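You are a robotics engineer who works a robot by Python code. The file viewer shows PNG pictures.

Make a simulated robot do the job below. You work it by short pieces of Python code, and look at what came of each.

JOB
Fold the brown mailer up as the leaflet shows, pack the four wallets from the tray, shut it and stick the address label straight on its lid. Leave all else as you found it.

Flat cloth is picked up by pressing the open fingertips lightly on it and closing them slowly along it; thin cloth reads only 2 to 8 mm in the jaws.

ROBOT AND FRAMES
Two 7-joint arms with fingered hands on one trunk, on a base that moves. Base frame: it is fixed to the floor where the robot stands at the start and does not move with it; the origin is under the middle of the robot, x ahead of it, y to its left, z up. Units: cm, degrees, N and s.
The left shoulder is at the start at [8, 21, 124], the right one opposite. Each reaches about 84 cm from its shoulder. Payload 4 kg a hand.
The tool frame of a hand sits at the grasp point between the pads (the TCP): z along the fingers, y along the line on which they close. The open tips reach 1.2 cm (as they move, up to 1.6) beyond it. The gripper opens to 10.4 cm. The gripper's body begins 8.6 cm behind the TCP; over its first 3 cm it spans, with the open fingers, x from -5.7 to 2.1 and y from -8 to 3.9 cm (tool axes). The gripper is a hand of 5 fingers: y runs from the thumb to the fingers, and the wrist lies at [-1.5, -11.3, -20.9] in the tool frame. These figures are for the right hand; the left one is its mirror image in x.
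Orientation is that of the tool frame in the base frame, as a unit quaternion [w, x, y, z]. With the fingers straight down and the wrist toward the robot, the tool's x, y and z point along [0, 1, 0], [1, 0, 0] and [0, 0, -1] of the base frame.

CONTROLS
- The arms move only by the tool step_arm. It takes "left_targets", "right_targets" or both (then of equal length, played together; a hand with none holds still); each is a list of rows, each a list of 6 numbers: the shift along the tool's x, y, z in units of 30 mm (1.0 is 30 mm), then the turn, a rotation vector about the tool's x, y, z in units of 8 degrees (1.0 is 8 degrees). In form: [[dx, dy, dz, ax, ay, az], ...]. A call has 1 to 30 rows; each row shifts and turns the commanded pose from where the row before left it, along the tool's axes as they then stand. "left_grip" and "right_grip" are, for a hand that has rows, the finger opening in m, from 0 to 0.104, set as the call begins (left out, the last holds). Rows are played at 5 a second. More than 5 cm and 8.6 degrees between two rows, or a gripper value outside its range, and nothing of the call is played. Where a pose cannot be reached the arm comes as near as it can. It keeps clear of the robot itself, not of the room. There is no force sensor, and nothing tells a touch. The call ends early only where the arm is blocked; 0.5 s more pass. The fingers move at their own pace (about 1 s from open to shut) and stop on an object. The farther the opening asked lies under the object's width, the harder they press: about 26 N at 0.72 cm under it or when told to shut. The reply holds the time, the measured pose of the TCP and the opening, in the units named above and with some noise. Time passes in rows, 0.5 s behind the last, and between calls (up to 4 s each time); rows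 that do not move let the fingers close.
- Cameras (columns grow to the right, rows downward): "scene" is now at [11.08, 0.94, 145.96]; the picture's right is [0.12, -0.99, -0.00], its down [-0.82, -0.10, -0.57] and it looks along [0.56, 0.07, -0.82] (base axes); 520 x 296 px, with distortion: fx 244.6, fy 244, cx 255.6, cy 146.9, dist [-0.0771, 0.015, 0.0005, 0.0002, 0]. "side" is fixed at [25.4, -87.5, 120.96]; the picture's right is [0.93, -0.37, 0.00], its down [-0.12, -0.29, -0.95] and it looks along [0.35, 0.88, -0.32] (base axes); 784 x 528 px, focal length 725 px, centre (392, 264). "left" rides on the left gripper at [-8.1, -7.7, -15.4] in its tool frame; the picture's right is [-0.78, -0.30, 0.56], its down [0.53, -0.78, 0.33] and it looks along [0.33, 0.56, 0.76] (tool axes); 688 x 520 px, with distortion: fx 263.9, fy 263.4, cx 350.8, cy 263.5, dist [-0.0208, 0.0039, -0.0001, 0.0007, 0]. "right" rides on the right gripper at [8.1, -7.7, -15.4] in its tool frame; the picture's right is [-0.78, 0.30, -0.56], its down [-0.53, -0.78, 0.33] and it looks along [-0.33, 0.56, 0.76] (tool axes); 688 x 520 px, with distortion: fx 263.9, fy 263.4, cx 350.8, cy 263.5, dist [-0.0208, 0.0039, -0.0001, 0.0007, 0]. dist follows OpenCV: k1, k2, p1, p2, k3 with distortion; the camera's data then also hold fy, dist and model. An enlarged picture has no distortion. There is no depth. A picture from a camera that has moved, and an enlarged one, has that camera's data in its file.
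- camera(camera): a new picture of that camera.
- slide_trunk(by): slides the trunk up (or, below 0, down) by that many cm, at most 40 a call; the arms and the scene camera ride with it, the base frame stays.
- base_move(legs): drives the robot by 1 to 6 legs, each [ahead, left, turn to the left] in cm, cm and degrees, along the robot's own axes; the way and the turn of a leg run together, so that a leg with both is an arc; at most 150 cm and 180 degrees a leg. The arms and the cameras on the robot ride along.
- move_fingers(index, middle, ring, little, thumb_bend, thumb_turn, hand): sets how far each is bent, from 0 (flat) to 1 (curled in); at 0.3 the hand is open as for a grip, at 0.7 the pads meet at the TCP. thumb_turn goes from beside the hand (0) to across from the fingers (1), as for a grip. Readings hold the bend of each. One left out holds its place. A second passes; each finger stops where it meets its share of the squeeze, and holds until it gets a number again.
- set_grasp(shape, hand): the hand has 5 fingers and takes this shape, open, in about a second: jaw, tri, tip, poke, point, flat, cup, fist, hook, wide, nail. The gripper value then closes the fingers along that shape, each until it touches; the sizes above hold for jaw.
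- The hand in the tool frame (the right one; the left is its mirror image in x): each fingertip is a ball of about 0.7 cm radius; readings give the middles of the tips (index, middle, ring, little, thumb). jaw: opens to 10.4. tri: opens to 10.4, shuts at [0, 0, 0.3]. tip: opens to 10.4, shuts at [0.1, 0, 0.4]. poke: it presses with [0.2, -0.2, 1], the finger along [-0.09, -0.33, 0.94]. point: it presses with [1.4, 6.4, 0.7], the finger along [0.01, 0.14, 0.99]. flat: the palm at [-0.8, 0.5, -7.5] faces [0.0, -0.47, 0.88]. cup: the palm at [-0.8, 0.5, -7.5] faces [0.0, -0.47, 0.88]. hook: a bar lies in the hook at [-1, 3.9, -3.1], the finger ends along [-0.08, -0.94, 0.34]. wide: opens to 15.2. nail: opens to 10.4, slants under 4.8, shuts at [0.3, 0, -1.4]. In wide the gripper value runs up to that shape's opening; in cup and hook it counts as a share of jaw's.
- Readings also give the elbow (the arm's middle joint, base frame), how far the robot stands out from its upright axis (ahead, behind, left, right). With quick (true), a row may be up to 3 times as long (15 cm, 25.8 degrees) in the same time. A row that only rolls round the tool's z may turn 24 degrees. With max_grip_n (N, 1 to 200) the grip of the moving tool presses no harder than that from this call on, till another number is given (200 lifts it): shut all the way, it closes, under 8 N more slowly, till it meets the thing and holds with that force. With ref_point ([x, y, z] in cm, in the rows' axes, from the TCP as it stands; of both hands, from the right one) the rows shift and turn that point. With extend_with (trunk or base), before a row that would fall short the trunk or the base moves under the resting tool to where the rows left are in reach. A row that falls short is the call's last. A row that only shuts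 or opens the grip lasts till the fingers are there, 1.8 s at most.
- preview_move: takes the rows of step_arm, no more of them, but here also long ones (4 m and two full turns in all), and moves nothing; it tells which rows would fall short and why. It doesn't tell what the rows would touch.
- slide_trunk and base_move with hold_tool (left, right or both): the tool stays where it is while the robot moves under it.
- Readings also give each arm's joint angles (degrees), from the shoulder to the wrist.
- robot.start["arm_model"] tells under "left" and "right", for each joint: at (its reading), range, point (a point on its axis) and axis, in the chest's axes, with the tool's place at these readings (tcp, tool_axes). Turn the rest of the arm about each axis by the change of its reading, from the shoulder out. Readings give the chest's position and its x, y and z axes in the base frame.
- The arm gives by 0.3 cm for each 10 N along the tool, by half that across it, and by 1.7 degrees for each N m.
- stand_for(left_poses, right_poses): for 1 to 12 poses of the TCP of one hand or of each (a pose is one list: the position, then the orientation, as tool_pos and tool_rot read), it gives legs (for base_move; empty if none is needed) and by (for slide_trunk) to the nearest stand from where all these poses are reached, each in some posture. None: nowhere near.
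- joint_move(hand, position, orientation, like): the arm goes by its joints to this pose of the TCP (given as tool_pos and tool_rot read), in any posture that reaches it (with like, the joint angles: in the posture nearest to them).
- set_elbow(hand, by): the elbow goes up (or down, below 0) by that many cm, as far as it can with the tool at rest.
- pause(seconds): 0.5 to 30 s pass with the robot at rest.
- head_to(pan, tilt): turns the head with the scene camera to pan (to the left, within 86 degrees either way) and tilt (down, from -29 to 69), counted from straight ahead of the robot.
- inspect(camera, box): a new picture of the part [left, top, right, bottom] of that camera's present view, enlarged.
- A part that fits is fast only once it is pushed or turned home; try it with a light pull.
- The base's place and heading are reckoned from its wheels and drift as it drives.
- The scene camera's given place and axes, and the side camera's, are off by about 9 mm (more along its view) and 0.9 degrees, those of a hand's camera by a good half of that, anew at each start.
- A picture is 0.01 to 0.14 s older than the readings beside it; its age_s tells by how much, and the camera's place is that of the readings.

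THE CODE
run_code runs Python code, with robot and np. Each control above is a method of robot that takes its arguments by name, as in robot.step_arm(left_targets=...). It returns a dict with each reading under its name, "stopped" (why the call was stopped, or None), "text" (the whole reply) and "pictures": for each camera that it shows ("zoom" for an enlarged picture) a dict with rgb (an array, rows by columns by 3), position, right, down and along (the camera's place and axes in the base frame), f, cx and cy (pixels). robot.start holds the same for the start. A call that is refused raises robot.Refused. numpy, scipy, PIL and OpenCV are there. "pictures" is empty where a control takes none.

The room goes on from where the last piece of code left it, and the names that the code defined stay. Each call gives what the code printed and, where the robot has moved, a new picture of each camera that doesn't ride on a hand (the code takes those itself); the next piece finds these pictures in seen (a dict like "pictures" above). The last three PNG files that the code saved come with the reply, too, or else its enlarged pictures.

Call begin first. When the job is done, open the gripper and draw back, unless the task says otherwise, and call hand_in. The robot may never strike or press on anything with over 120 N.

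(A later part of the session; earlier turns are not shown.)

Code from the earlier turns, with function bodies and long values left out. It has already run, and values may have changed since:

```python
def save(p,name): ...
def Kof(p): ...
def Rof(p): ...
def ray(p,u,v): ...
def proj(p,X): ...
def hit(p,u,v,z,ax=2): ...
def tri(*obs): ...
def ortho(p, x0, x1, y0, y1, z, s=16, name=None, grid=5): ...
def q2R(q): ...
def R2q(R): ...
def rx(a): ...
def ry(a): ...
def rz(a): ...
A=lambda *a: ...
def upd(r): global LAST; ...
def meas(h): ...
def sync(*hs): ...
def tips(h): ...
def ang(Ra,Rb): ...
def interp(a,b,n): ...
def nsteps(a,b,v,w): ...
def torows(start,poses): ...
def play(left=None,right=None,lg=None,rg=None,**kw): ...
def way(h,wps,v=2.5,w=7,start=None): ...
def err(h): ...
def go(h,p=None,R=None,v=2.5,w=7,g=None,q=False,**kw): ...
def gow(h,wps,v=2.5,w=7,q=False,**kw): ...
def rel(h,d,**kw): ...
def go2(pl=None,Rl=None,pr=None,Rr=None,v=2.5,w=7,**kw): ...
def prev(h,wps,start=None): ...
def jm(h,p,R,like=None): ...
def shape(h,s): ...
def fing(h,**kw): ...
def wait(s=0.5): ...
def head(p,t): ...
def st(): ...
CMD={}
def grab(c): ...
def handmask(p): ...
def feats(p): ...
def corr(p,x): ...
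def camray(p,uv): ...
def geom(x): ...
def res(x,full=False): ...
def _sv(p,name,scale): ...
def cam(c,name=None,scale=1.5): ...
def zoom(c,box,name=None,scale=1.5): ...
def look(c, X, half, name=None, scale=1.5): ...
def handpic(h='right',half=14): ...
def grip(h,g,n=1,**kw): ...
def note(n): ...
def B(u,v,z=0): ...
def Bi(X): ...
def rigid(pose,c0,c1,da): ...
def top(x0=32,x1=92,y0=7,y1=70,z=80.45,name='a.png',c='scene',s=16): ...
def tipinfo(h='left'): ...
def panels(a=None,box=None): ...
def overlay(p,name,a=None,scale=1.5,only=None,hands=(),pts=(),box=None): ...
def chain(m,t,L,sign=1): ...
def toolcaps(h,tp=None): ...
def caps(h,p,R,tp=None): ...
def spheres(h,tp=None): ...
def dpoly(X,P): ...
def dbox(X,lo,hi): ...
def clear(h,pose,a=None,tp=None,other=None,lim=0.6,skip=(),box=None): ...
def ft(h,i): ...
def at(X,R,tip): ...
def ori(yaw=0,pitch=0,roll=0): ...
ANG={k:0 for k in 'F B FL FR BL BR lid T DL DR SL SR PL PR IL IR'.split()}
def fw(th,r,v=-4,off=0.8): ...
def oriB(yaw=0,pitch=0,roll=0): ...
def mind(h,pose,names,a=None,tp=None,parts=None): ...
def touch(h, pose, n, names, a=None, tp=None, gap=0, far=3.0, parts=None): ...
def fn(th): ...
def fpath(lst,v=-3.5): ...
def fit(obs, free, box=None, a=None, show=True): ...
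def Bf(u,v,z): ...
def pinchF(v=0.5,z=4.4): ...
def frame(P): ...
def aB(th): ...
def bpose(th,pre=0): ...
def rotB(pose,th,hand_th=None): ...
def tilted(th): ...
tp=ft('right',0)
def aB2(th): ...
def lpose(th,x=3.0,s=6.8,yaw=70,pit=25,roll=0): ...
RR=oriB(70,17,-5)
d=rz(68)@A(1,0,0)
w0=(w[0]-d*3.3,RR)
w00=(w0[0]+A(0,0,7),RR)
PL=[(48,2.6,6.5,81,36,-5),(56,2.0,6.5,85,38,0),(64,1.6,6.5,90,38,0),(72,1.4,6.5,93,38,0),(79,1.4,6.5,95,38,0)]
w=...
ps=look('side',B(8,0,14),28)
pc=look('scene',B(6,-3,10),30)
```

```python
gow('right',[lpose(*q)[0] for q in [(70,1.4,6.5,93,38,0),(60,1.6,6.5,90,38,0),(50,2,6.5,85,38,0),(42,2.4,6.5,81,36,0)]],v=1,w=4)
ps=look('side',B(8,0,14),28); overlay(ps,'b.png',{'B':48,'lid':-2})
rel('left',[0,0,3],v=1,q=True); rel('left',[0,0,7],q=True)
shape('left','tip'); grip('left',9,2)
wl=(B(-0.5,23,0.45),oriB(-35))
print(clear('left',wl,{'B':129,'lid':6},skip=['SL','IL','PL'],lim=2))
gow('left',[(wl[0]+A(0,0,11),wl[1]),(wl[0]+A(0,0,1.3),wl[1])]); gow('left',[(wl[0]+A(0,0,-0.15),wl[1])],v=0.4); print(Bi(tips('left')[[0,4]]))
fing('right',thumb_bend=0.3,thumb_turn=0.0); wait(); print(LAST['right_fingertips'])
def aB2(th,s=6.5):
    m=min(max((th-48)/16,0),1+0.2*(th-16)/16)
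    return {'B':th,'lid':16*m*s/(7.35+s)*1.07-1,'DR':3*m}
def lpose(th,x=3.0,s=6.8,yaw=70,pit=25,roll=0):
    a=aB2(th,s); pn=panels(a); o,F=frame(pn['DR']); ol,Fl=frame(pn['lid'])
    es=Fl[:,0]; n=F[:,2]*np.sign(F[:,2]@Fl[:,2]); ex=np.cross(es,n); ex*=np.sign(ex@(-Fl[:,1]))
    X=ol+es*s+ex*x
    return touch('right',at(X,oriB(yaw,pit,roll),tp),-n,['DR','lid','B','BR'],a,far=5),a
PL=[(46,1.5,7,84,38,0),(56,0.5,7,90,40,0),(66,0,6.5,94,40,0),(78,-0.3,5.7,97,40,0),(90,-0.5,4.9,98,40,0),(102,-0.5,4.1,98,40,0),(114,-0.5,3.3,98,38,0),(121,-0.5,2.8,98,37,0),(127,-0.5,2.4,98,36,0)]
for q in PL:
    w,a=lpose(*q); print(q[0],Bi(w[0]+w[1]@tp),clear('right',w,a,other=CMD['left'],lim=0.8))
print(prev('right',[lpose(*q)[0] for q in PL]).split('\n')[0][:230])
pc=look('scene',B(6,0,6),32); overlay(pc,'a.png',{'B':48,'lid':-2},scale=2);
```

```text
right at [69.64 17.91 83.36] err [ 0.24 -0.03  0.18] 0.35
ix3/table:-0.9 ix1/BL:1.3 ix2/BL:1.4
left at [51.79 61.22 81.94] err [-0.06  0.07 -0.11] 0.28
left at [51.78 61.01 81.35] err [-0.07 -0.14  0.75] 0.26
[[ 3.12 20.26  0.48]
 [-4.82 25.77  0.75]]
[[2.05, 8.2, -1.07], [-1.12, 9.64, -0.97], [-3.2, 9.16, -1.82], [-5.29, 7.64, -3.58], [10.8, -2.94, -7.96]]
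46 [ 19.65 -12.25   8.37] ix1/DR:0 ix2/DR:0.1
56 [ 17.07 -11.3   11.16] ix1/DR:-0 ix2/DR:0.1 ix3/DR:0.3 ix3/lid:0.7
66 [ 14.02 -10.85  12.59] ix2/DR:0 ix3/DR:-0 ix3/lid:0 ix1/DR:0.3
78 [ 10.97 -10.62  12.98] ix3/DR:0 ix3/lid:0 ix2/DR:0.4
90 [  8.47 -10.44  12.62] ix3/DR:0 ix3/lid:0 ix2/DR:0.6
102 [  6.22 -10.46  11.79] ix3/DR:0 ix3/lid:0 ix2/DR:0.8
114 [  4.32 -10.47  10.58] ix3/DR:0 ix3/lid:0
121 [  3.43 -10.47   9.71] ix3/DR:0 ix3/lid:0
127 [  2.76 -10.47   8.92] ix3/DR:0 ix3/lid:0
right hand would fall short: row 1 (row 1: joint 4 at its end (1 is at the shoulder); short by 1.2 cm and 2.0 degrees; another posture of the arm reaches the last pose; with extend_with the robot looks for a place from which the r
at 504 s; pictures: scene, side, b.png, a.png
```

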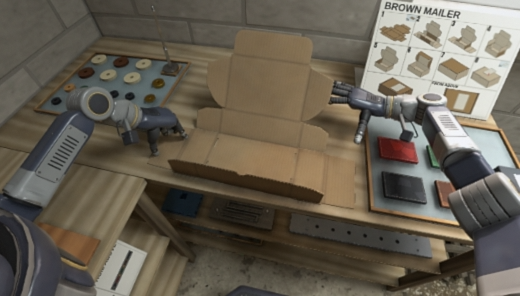

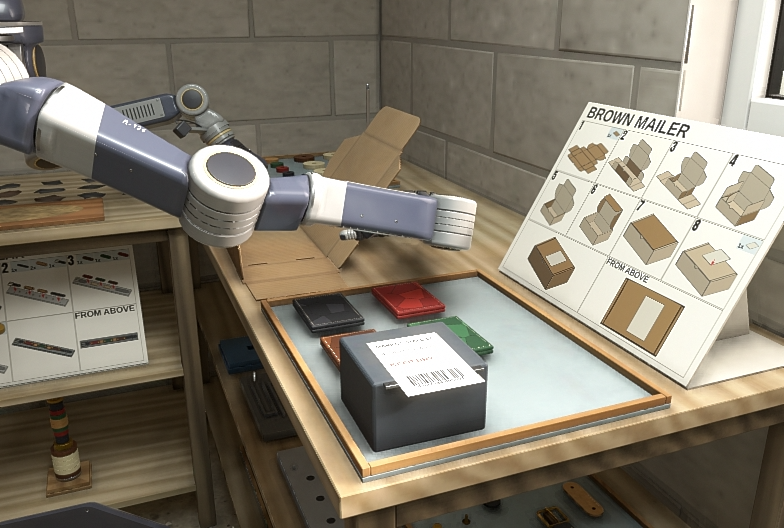

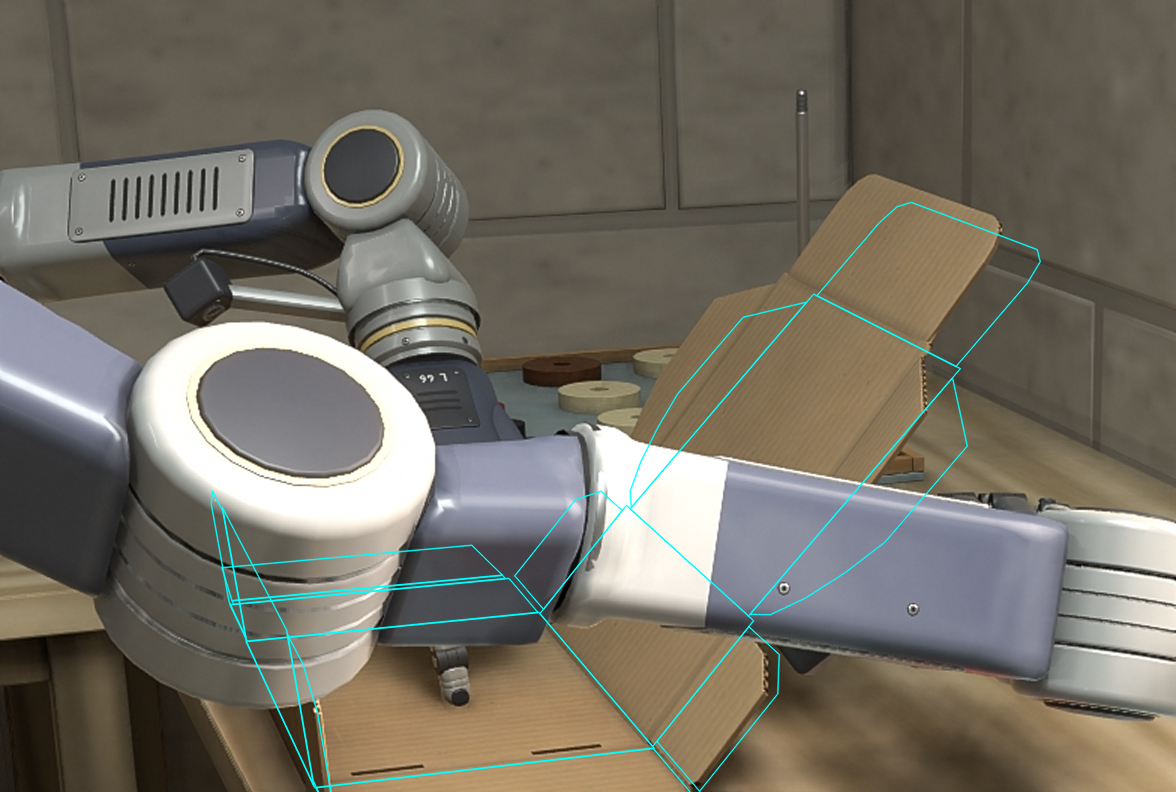

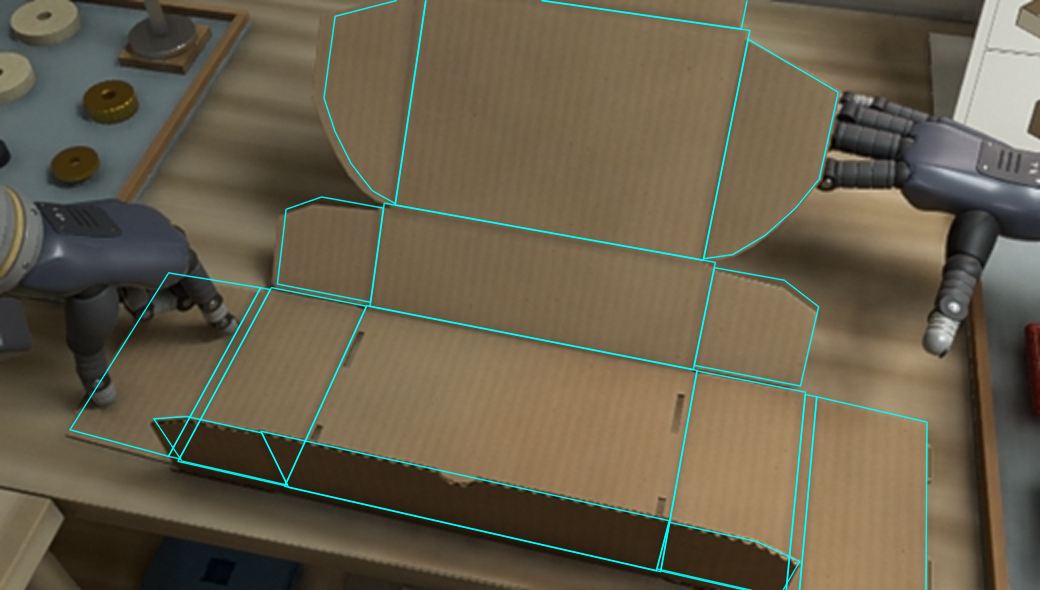

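```python
tp=ft('right',0)
PL[0]=(50,1.8,6.5,84,38,0)
print(prev('right',[lpose(*q)[0] for q in PL]).split('\n')[0][:230])
gow('right',[lpose(*q)[0] for q in PL[:6]],v=0.7,w=3); print(err('left'),LAST['right_fingertips'][0])
a=aB2(102,4.1)
ps=look('side',B(4,0,14),28); overlay(ps,'b.png',a)
pc=look('scene',B(2,0,8),32); overlay(pc,'a.png',a,scale=2);
```

```text
right hand would fall short: row 1, 2 (row 1: joint 4 at its end (1 is at the shoulder); short by 0.6 cm and 1.0 degrees; another posture of the arm reaches the last pose; with extend_with the robot looks for a place from which th
right at [70.2  18.49 83.59] err [11.19 -3.8  -1.96] 16.04
(array([ 0.05, -0.15,  0.71]), np.float64(0.26)) [2.05, 8.2, -1.07]
at 505 s; pictures: scene, side, b.png, a.png
```

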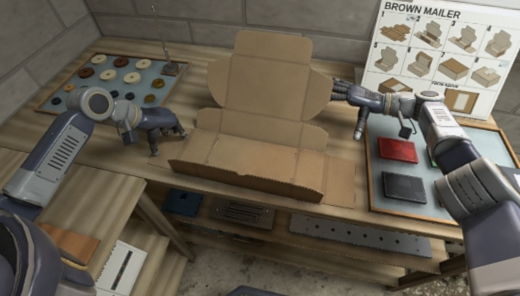

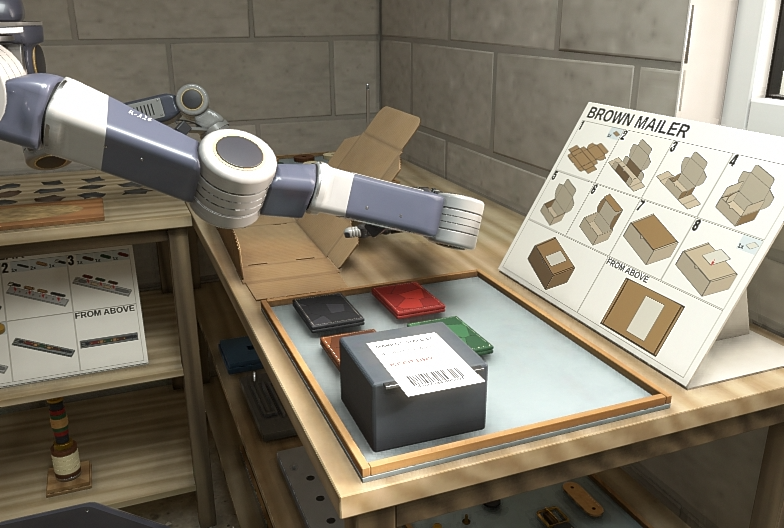

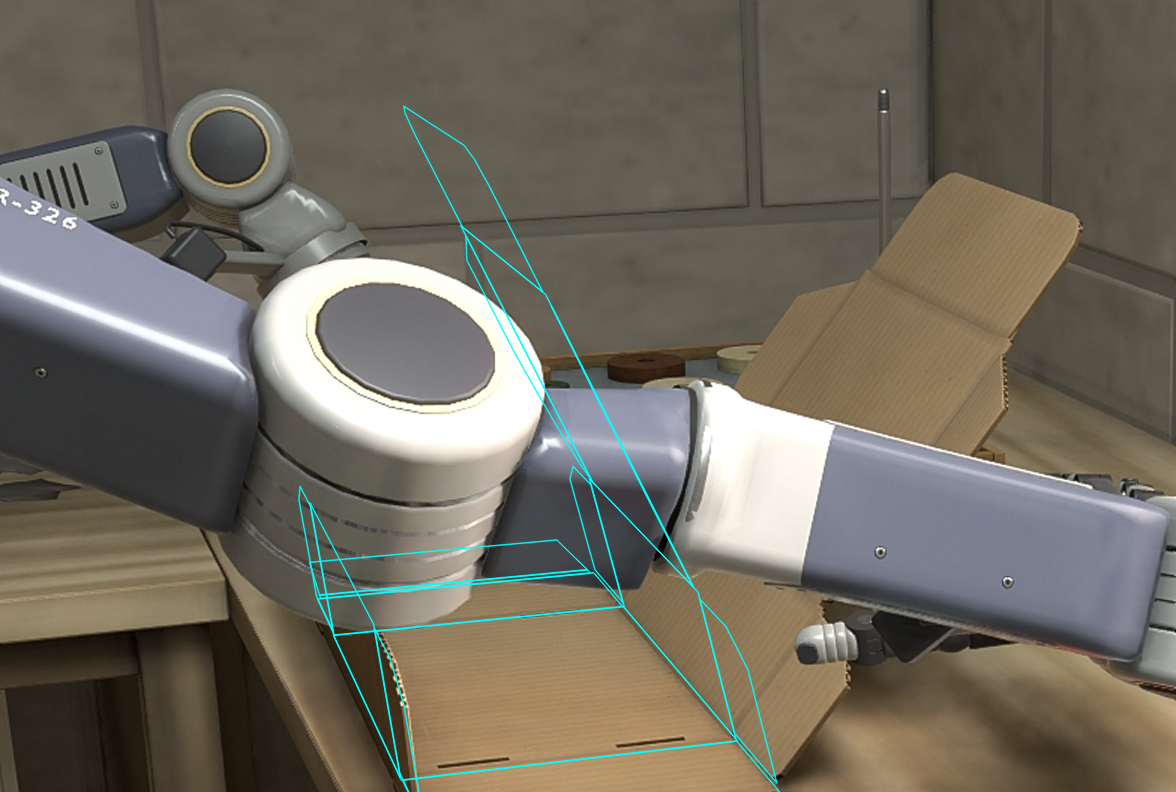

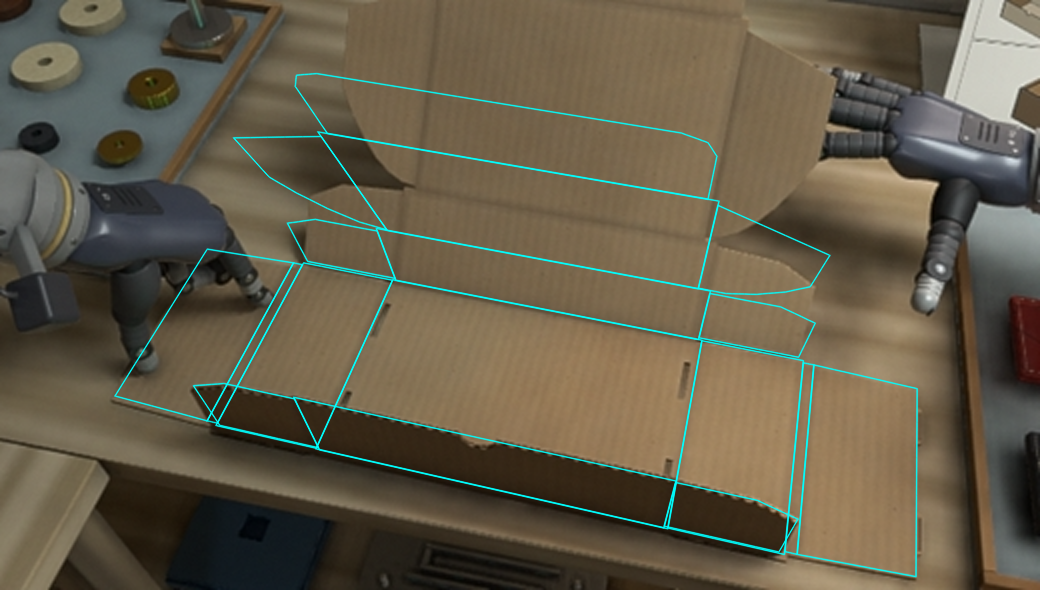

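```python
def play(left=None,right=None,lg=None,rg=None,tol=1.6,**kw):
    P={h:x for h,x in (('left',left),('right',right)) if x}
    n=max(len(x) for x in P.values())
    for h in P: P[h]=list(P[h])+[P[h][-1]]*(n-len(P[h]))
    for i in range(0,n,30):
        a=dict(kw)
        for h in P: a[h+'_targets']=torows(CMD[h],P[h][i:i+30])
        if i==0:
            if lg is not None: a['left_grip']=lg/100
            if rg is not None: a['right_grip']=rg/100
        r=upd(robot.step_arm(**a))
        for h in P: CMD[h]=P[h][min(i+29,n-1)]
        extra=[l for l in r['text'].split('\n') if 'short' in l or 'block' in l]
        if r.get('stopped') or extra or any(np.linalg.norm(err(h)[0])>tol or err(h)[1]>5 for h in P):
            print('!!',r.get('stopped'),extra,[(h,err(h)) for h in P]); print(r['text'][:300]); sync(*P.keys()); raise RuntimeError('move ended short')
    return r
def must(h,wps):
    t=prev(h,wps).split('\n')[0]
    if 'every row' not in t: raise RuntimeError(t[:400])
sync('right')
PL=[(50,2.2,6.5,80,37,0),(56,1.4,6.7,83,39,0),(66,0.4,6.5,90,40,0)]+PL[3:]
W=[lpose(*q)[0] for q in PL]; must('right',W)
gow('right',W[:6],v=0.7,w=3); print(err('left'),LAST['right_fingertips'][0])
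a=aB2(102,4.1)
ps=look('side',B(4,0,14),28); overlay(ps,'b.png',a)
pc=look('scene',B(2,0,8),32); overlay(pc,'a.png',a,scale=2);
```

```text
right at [58.86 22.39 85.83] err [-0.15  0.1   0.28] 0.35
(array([ 0.05, -0.14,  0.71]), np.float64(0.26)) [2.15, 8.46, -1.12]
at 510 s; pictures: scene, side, b.png, a.png
```

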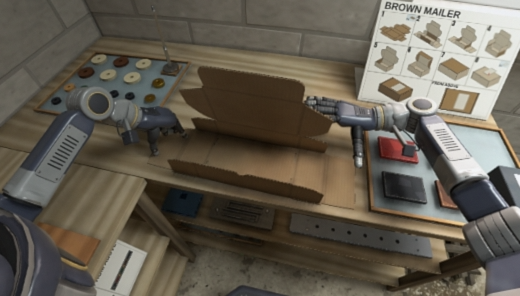

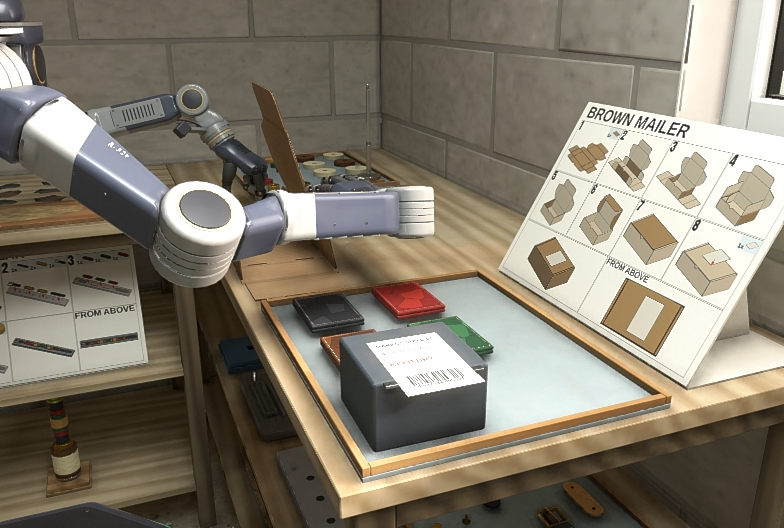

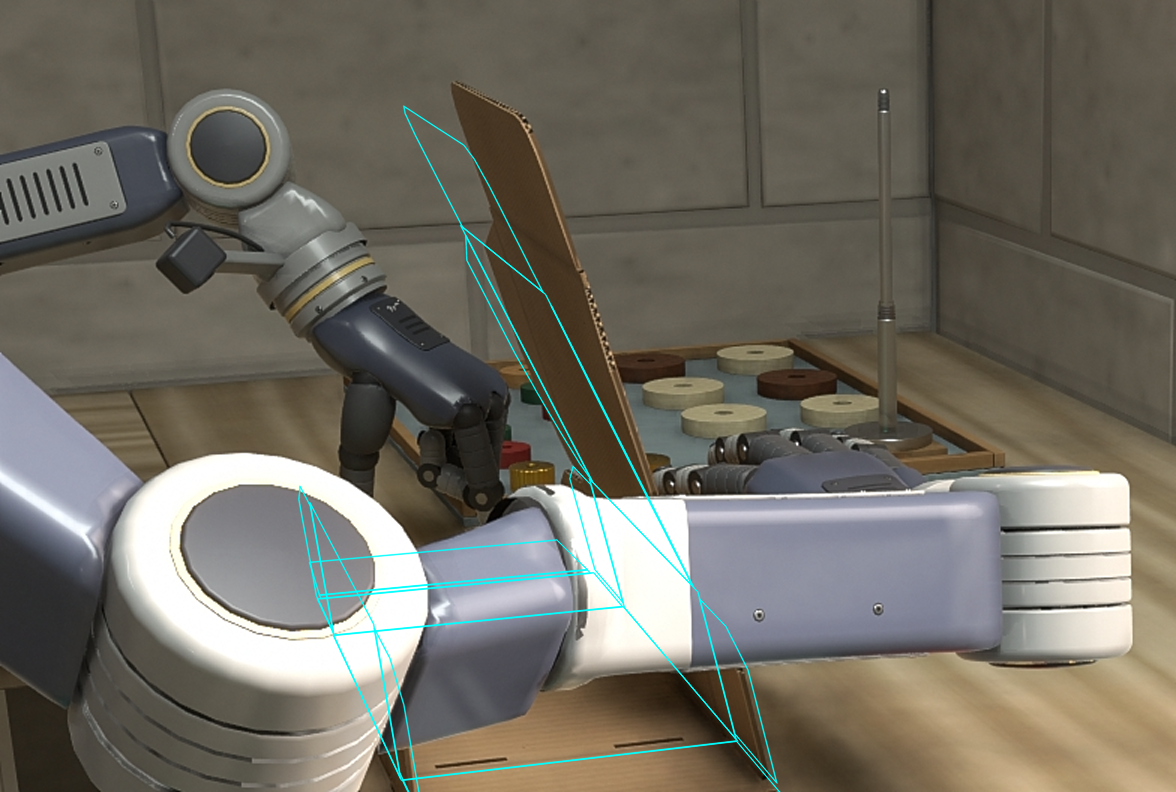

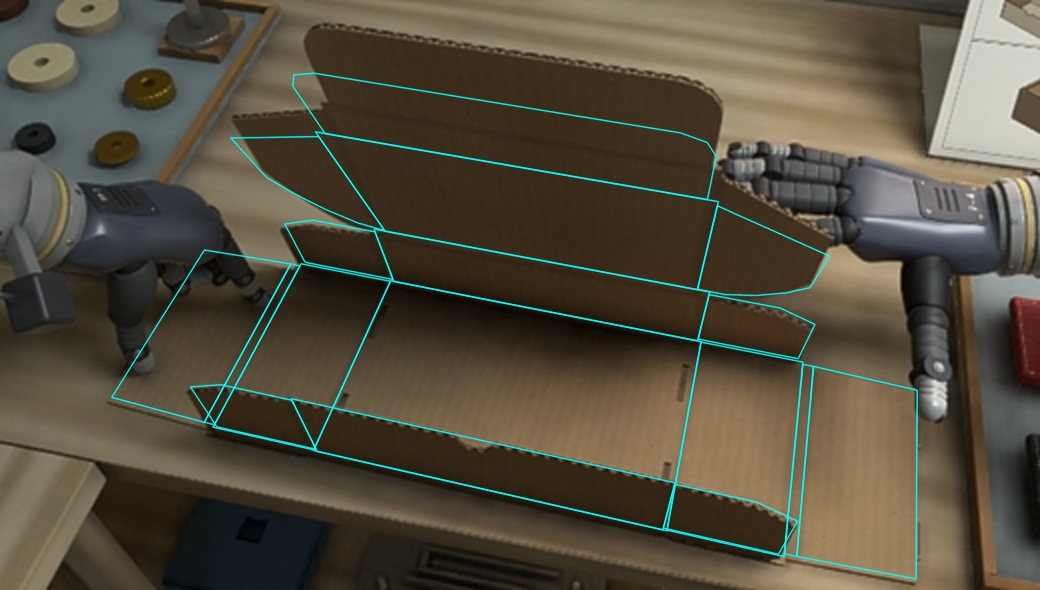

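```python
Wa=[lpose(*q)[0] for q in [(114,-0.5,3.3,98,38,0),(121,-0.5,2.8,98,37,0),(125,-0.5,2.5,98,36,0)]]
gow('right',Wa,v=0.6,w=3); print(err('left'),LAST['right_fingertips'][0])
pc=look('scene',B(2,0,8),32); overlay(pc,'a.png',aB2(125,2.5),scale=2)
Wb=[lpose(*q)[0] for q in [(115,-0.5,2.7,98,37,0),(102,-0.5,3,98,38,0),(90,-0.5,3.3,97,38,0),(76,0,3.6,94,38,0)]]
gow('right',Wb,v=0.8,w=3); wait(1)
ps=look('side',B(4,0,14),28); overlay(ps,'b.png',{'B':88,'lid':0})
pc=look('scene',B(2,0,8),32); overlay(pc,'c.png',{'B':88,'lid':0},scale=2);
```

```text
right at [56.15 21.97 83.28] err [ 0.07 -0.01  0.25] 0.6
(array([ 0.04, -0.14,  0.72]), np.float64(0.26)) [2.06, 8.51, -1.3]
right at [64.   21.25 85.33] err [-0.02  0.02  0.2 ] 0.37
at 516 s; pictures: scene, side, a.png, b.png, c.png
```

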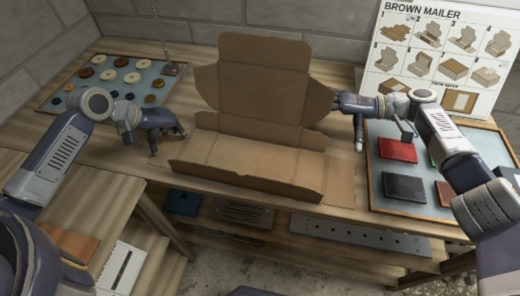

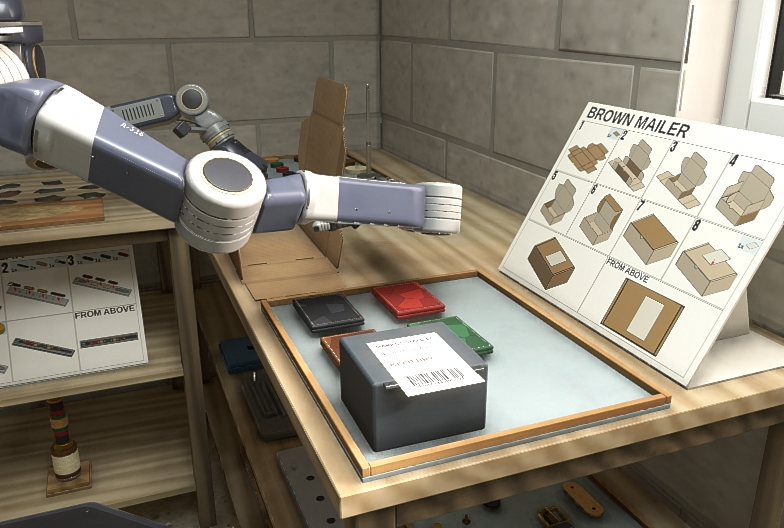

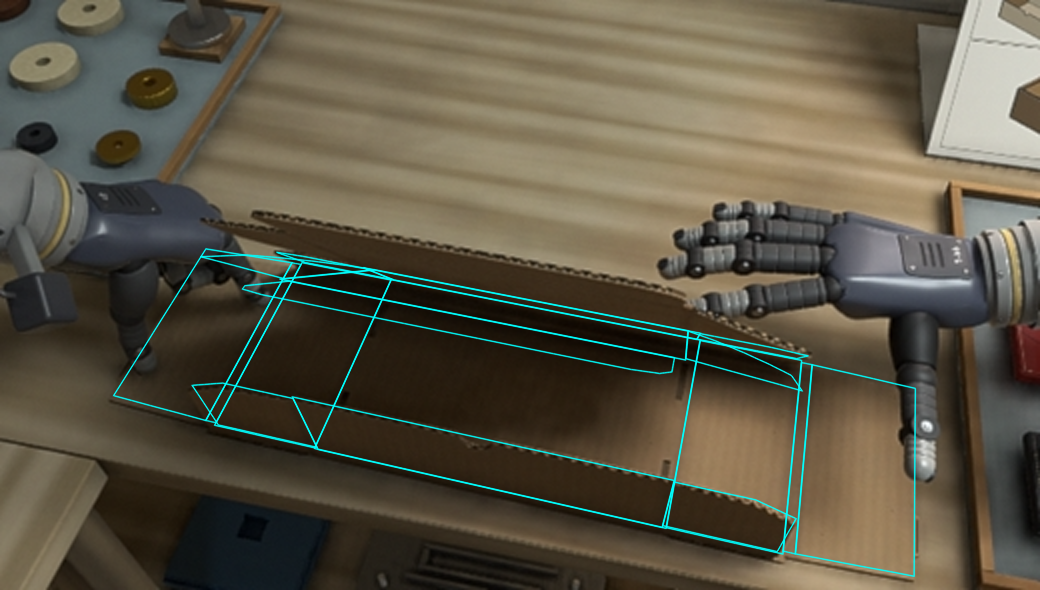

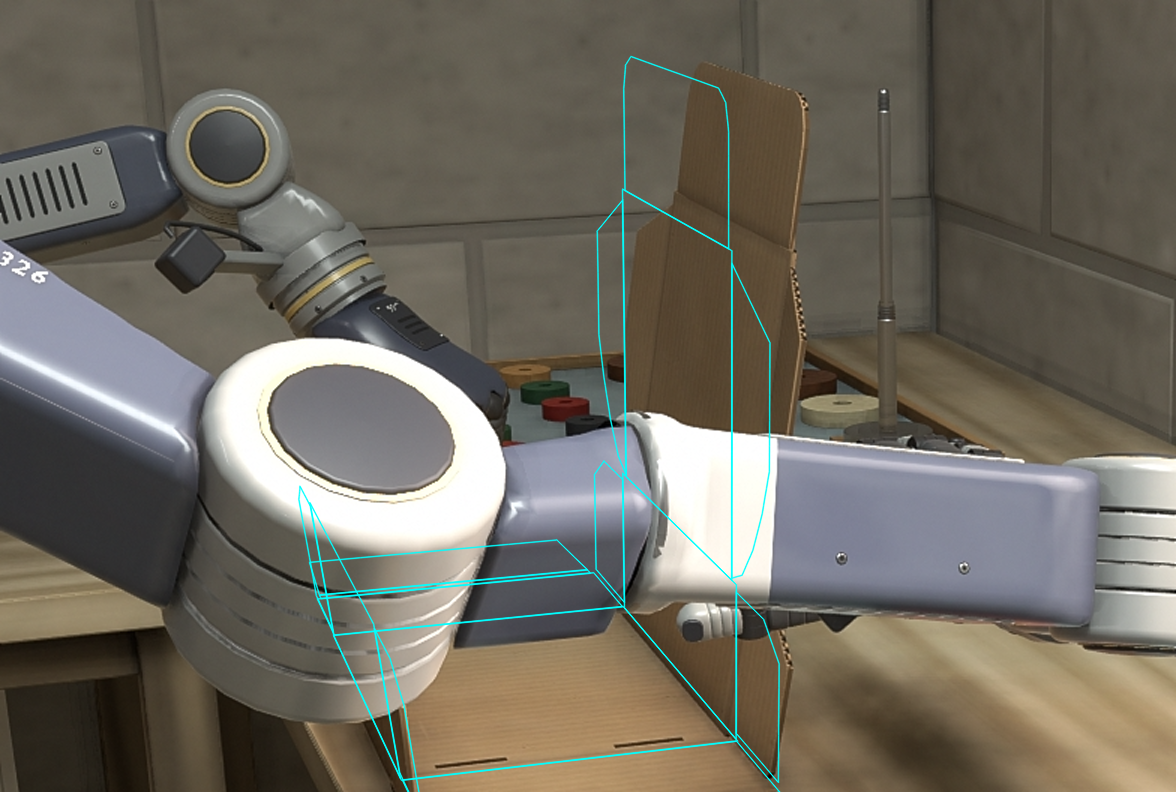

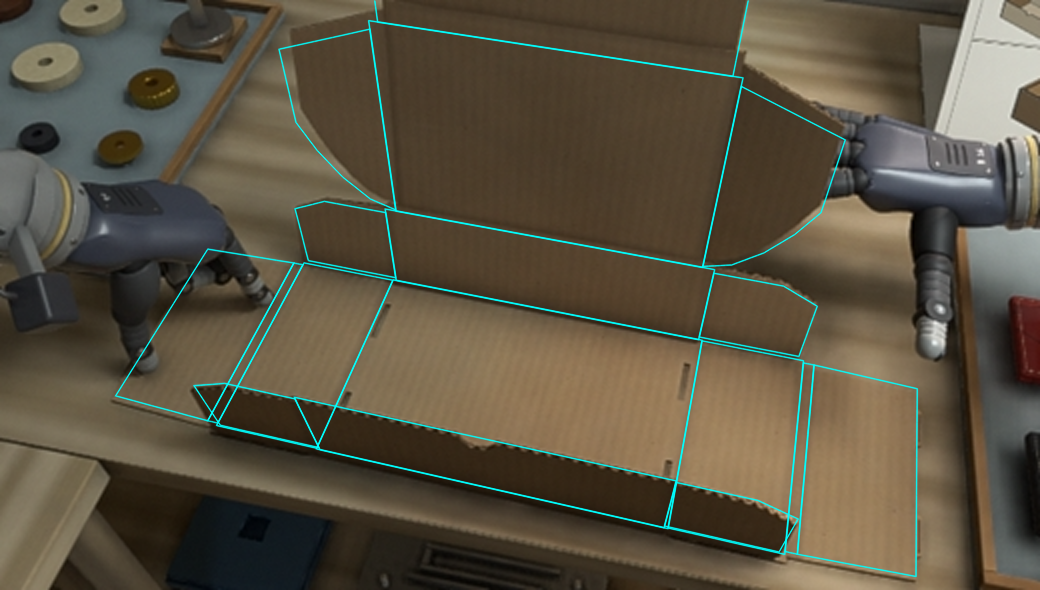

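```python
Wa=[lpose(*q)[0] for q in [(90,-0.5,4.4,97,38,0),(102,-0.5,3.9,98,38,0),(114,-0.5,3.3,98,37,0),(124,-0.5,2.8,98,35,0),(133,-0.5,2.4,98,33,0)]]
print(clear('right',Wa[-1],aB2(133,2.4),lim=1)); print(clear('left',CMD['left'],aB2(131,2.4),skip=['SL','IL','PL'],lim=2))
gow('right',Wa,v=0.6,w=3); print(err('left'),LAST['right_fingertips'][0])
Wb=[lpose(*q)[0] for q in [(122,-0.5,2.6,98,35,0),(110,-0.5,2.8,98,37,0),(95,-0.5,3.2,97,38,0),(80,0,3.6,94,38,0)]]
gow('right',Wb,v=0.8,w=3)
gow('right',[(CMD['right'][0]+A(0,-8,3),oriB(85,30)),(A(50,2,104),ori(60,10))])
wait(1)
ps=look('side',B(2,0,10),26); overlay(ps,'b.png',{'B':88,'lid':0})
pc=look('scene',B(2,0,8),32); overlay(pc,'c.png',{'B':88,'lid':0},scale=2);
```

```text
ix3/DR:0 ix3/lid:0
ix3/table:-1 ix1/BL:1.1 ix2/BL:1.2
right at [55.23 21.69 83.  ] err [-0.07  0.02  0.25] 0.65
(array([ 0.02, -0.12,  0.73]), np.float64(0.26)) [2.4, 8.51, -1.33]
right at [63.49 21.23 85.3 ] err [-0.07  0.01 -0.01] 0.58
right at [ 50.13   1.87 104.23] err [ 0.13 -0.13  0.23] 0.55
at 527 s; pictures: scene, side, b.png, c.png
```

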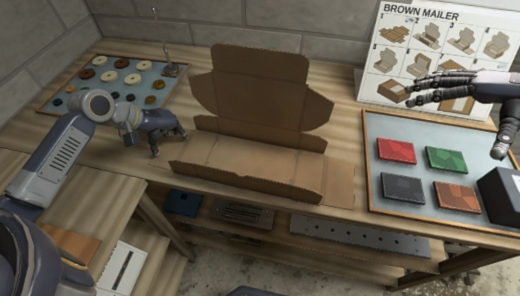

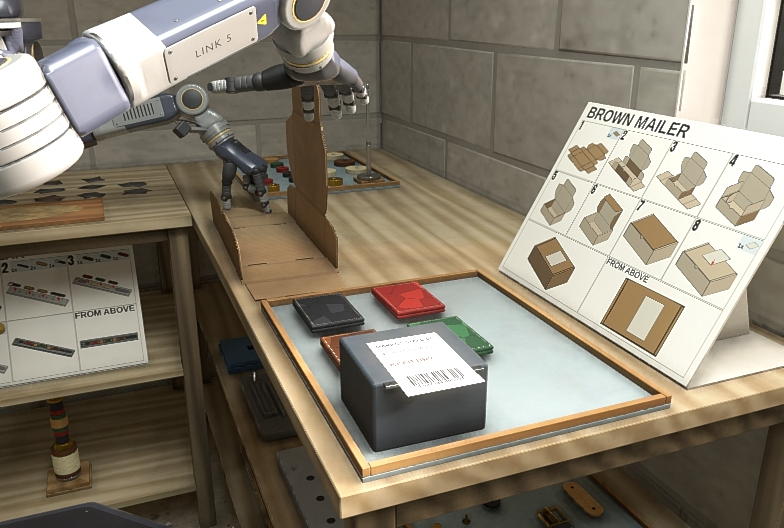

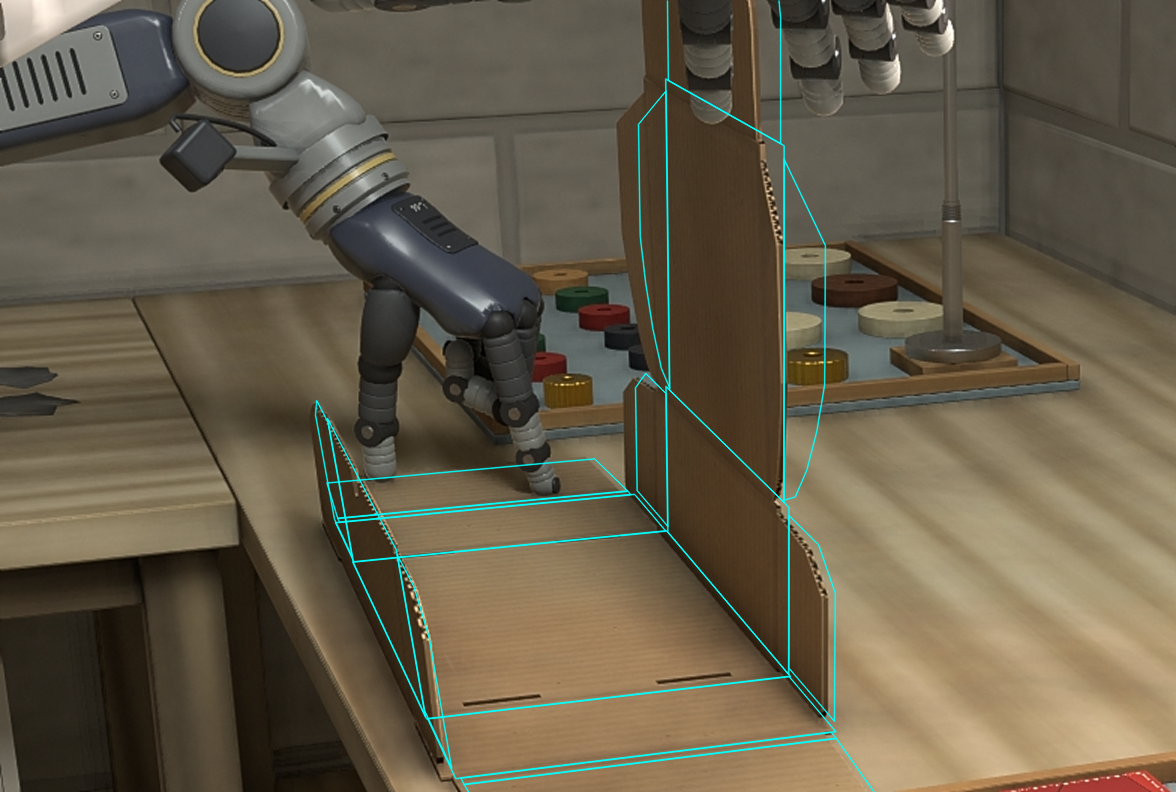

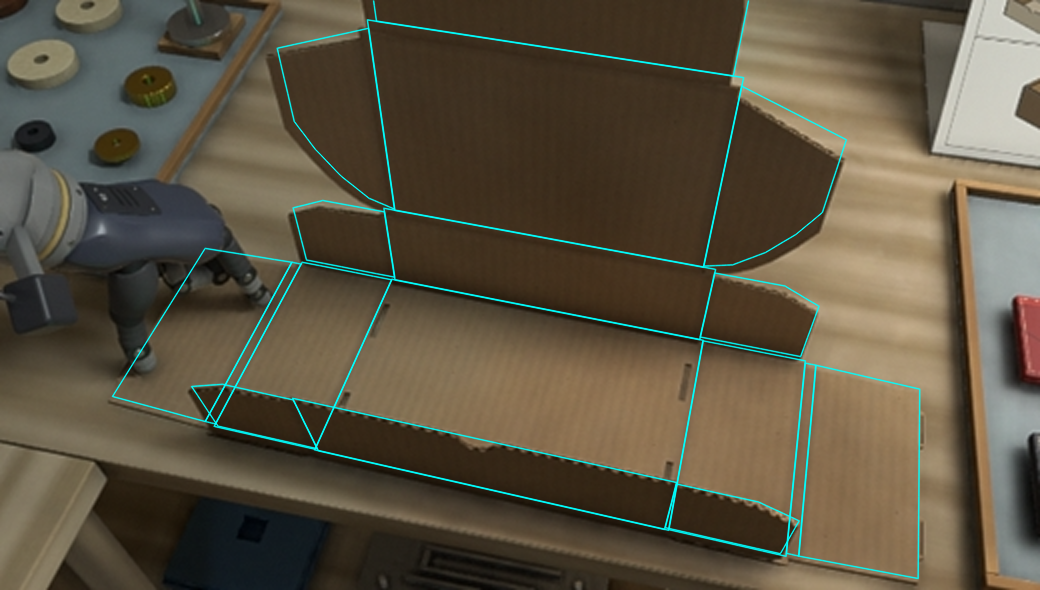

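```python
ANG.update(B=90.3,lid=0,DR=7,F=85); BOX={'c':A(51.45,38.15,80.3),'a':-1.9}
shape('right','point'); fing('right',index=0.12); wait(); print(LAST['right_fingertips'])
tp=ft('right',0); RR=oriB(30,8)
P=[touch('right',at(fw(th,r,2.5),RR,tp),fn(th),['F'],{'F':th}) for th,r in [(70,6.0),(85,6.0),(95,5.9),(105,5.8),(115,5.6),(124,5.4),(132,5.2)]]
for w,th in ((P[0],85),(P[3],105),(P[-1],132)): print(Bi(w[0]+w[1]@tp),clear('right',w,{'F':th},other=CMD['left'],lim=1))
W=[(A(38,15,100),ori(45,8)),(P[0][0]+A(-1,0,7),RR)]
must('right',W+P)
gow('right',W+P[:1]); gow('right',P[1:],v=0.6); print(Bi(tips('right')[0]),err('left'))
ps=look('side',B(-4,0,5),16); overlay(ps,'a.png',{'F':130},only=['F','FR','FL','base'])
P=[touch('right',at(fw(th,r,2.5),RR,tp),fn(th),['F'],{'F':th}) for th,r in [(120,5.3),(105,5.4),(90,5.6),(72,5.8)]]
gow('right',P,v=0.8); gow('right',[(CMD['right'][0]+A(-1,-3,8),RR),(A(42,8,98),ori(50,8))])
ps=look('side',B(-2,0,5),16); overlay(ps,'b.png',{'F':90},only=['F','FR','FL','base','B','BR'])
```

```text
[[0.91, 8.31, -1.09], [-0.92, -0.65, -5.83], [-2.4, -1.04, -6.07], [-3.71, -0.98, -6.52], [1.86, 3.05, -2.69]]
[-10.45   2.5    5.44] 
[-6.92  2.5   5.89] ix3/F:-0
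[-4.77  2.5   4.48] ix3/F:0
right at [34.26 36.23 83.6 ] err [-0.13 -0.16  0.09] 0.55
right at [39.95 35.98 82.81] err [-0.12 -0.22  0.27] 0.6
[-4.69  2.75  5.26] (array([ 0.07, -0.08,  0.74]), np.float64(0.37))
right at [34.18 36.21 83.5 ] err [-0.09 -0.18  0.21] 0.55
right at [42.18  8.04 98.23] err [0.18 0.04 0.23] 0.64
at 545 s; pictures: scene, side, a.png, b.png
```

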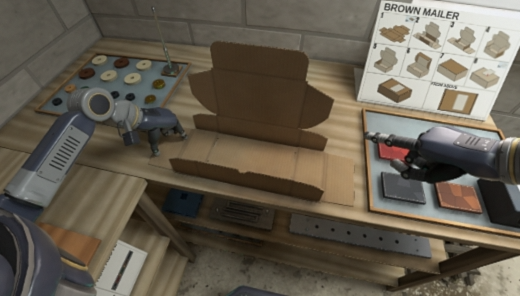

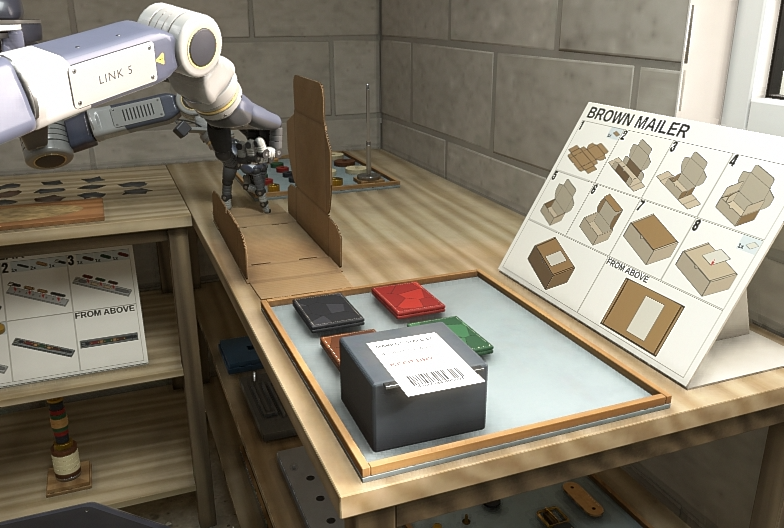

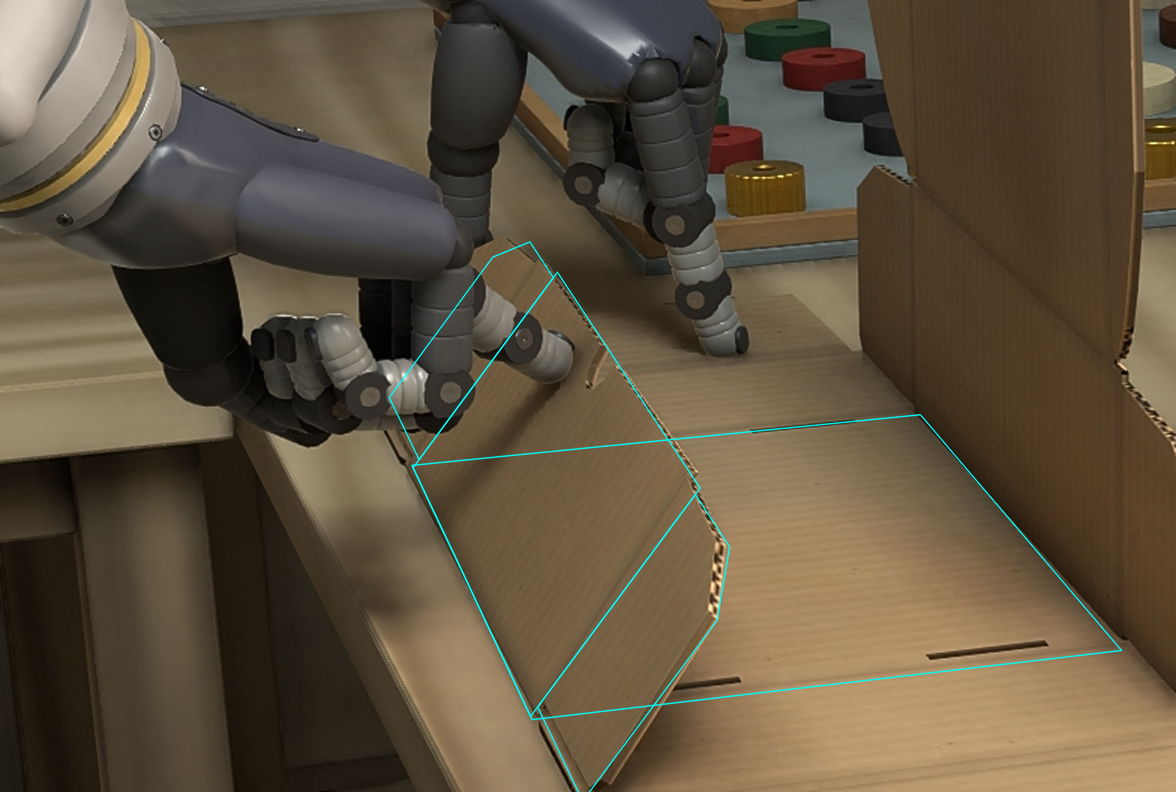

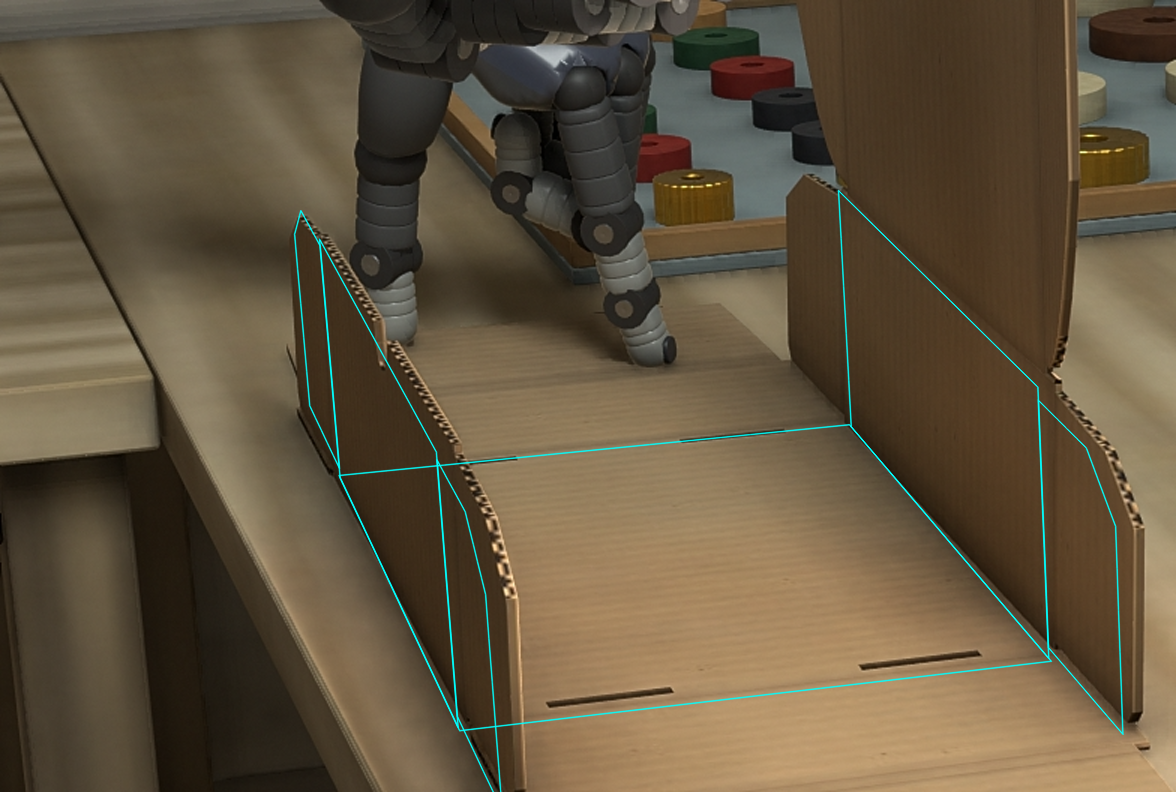

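```python
BOX={'c':A(51.65,38.25,80.3),'a':-0.9}; ANG['F']=91
rel('left',[0,0,3],v=1,q=True); rel('left',[0,0,8],q=True)
shape('left','tip')
wl=(B(-1.5,3.5,0.4),oriB(-85)); print(clear('left',wl,lim=2,skip=['base']))
gow('left',[(wl[0]+A(0,8,11),wl[1]),(wl[0]+A(0,0,10),wl[1]),(wl[0]+A(0,0,1.4),wl[1])]); gow('left',[wl],v=0.4)
ps=look('side',B(0,-5,5),16); overlay(ps,'a.png',only=['F','FR','FL','base','B','BR','SR','IR'])
pr_=cam('right'); overlay(pr_,'b.png')
pc=look('scene',B(0,-5,4),26); overlay(pc,'c.png',scale=2);
```

```text
th3/table:-0.6 th3/SL:1.6
left at [50.23 41.9  82.04] err [ 0.02  0.13 -0.06] 0.3
left at [50.21 41.68 81.05] err [ 0.   -0.09  0.35] 0.36
at 553 s; pictures: scene, side, a.png, b.png, c.png
```

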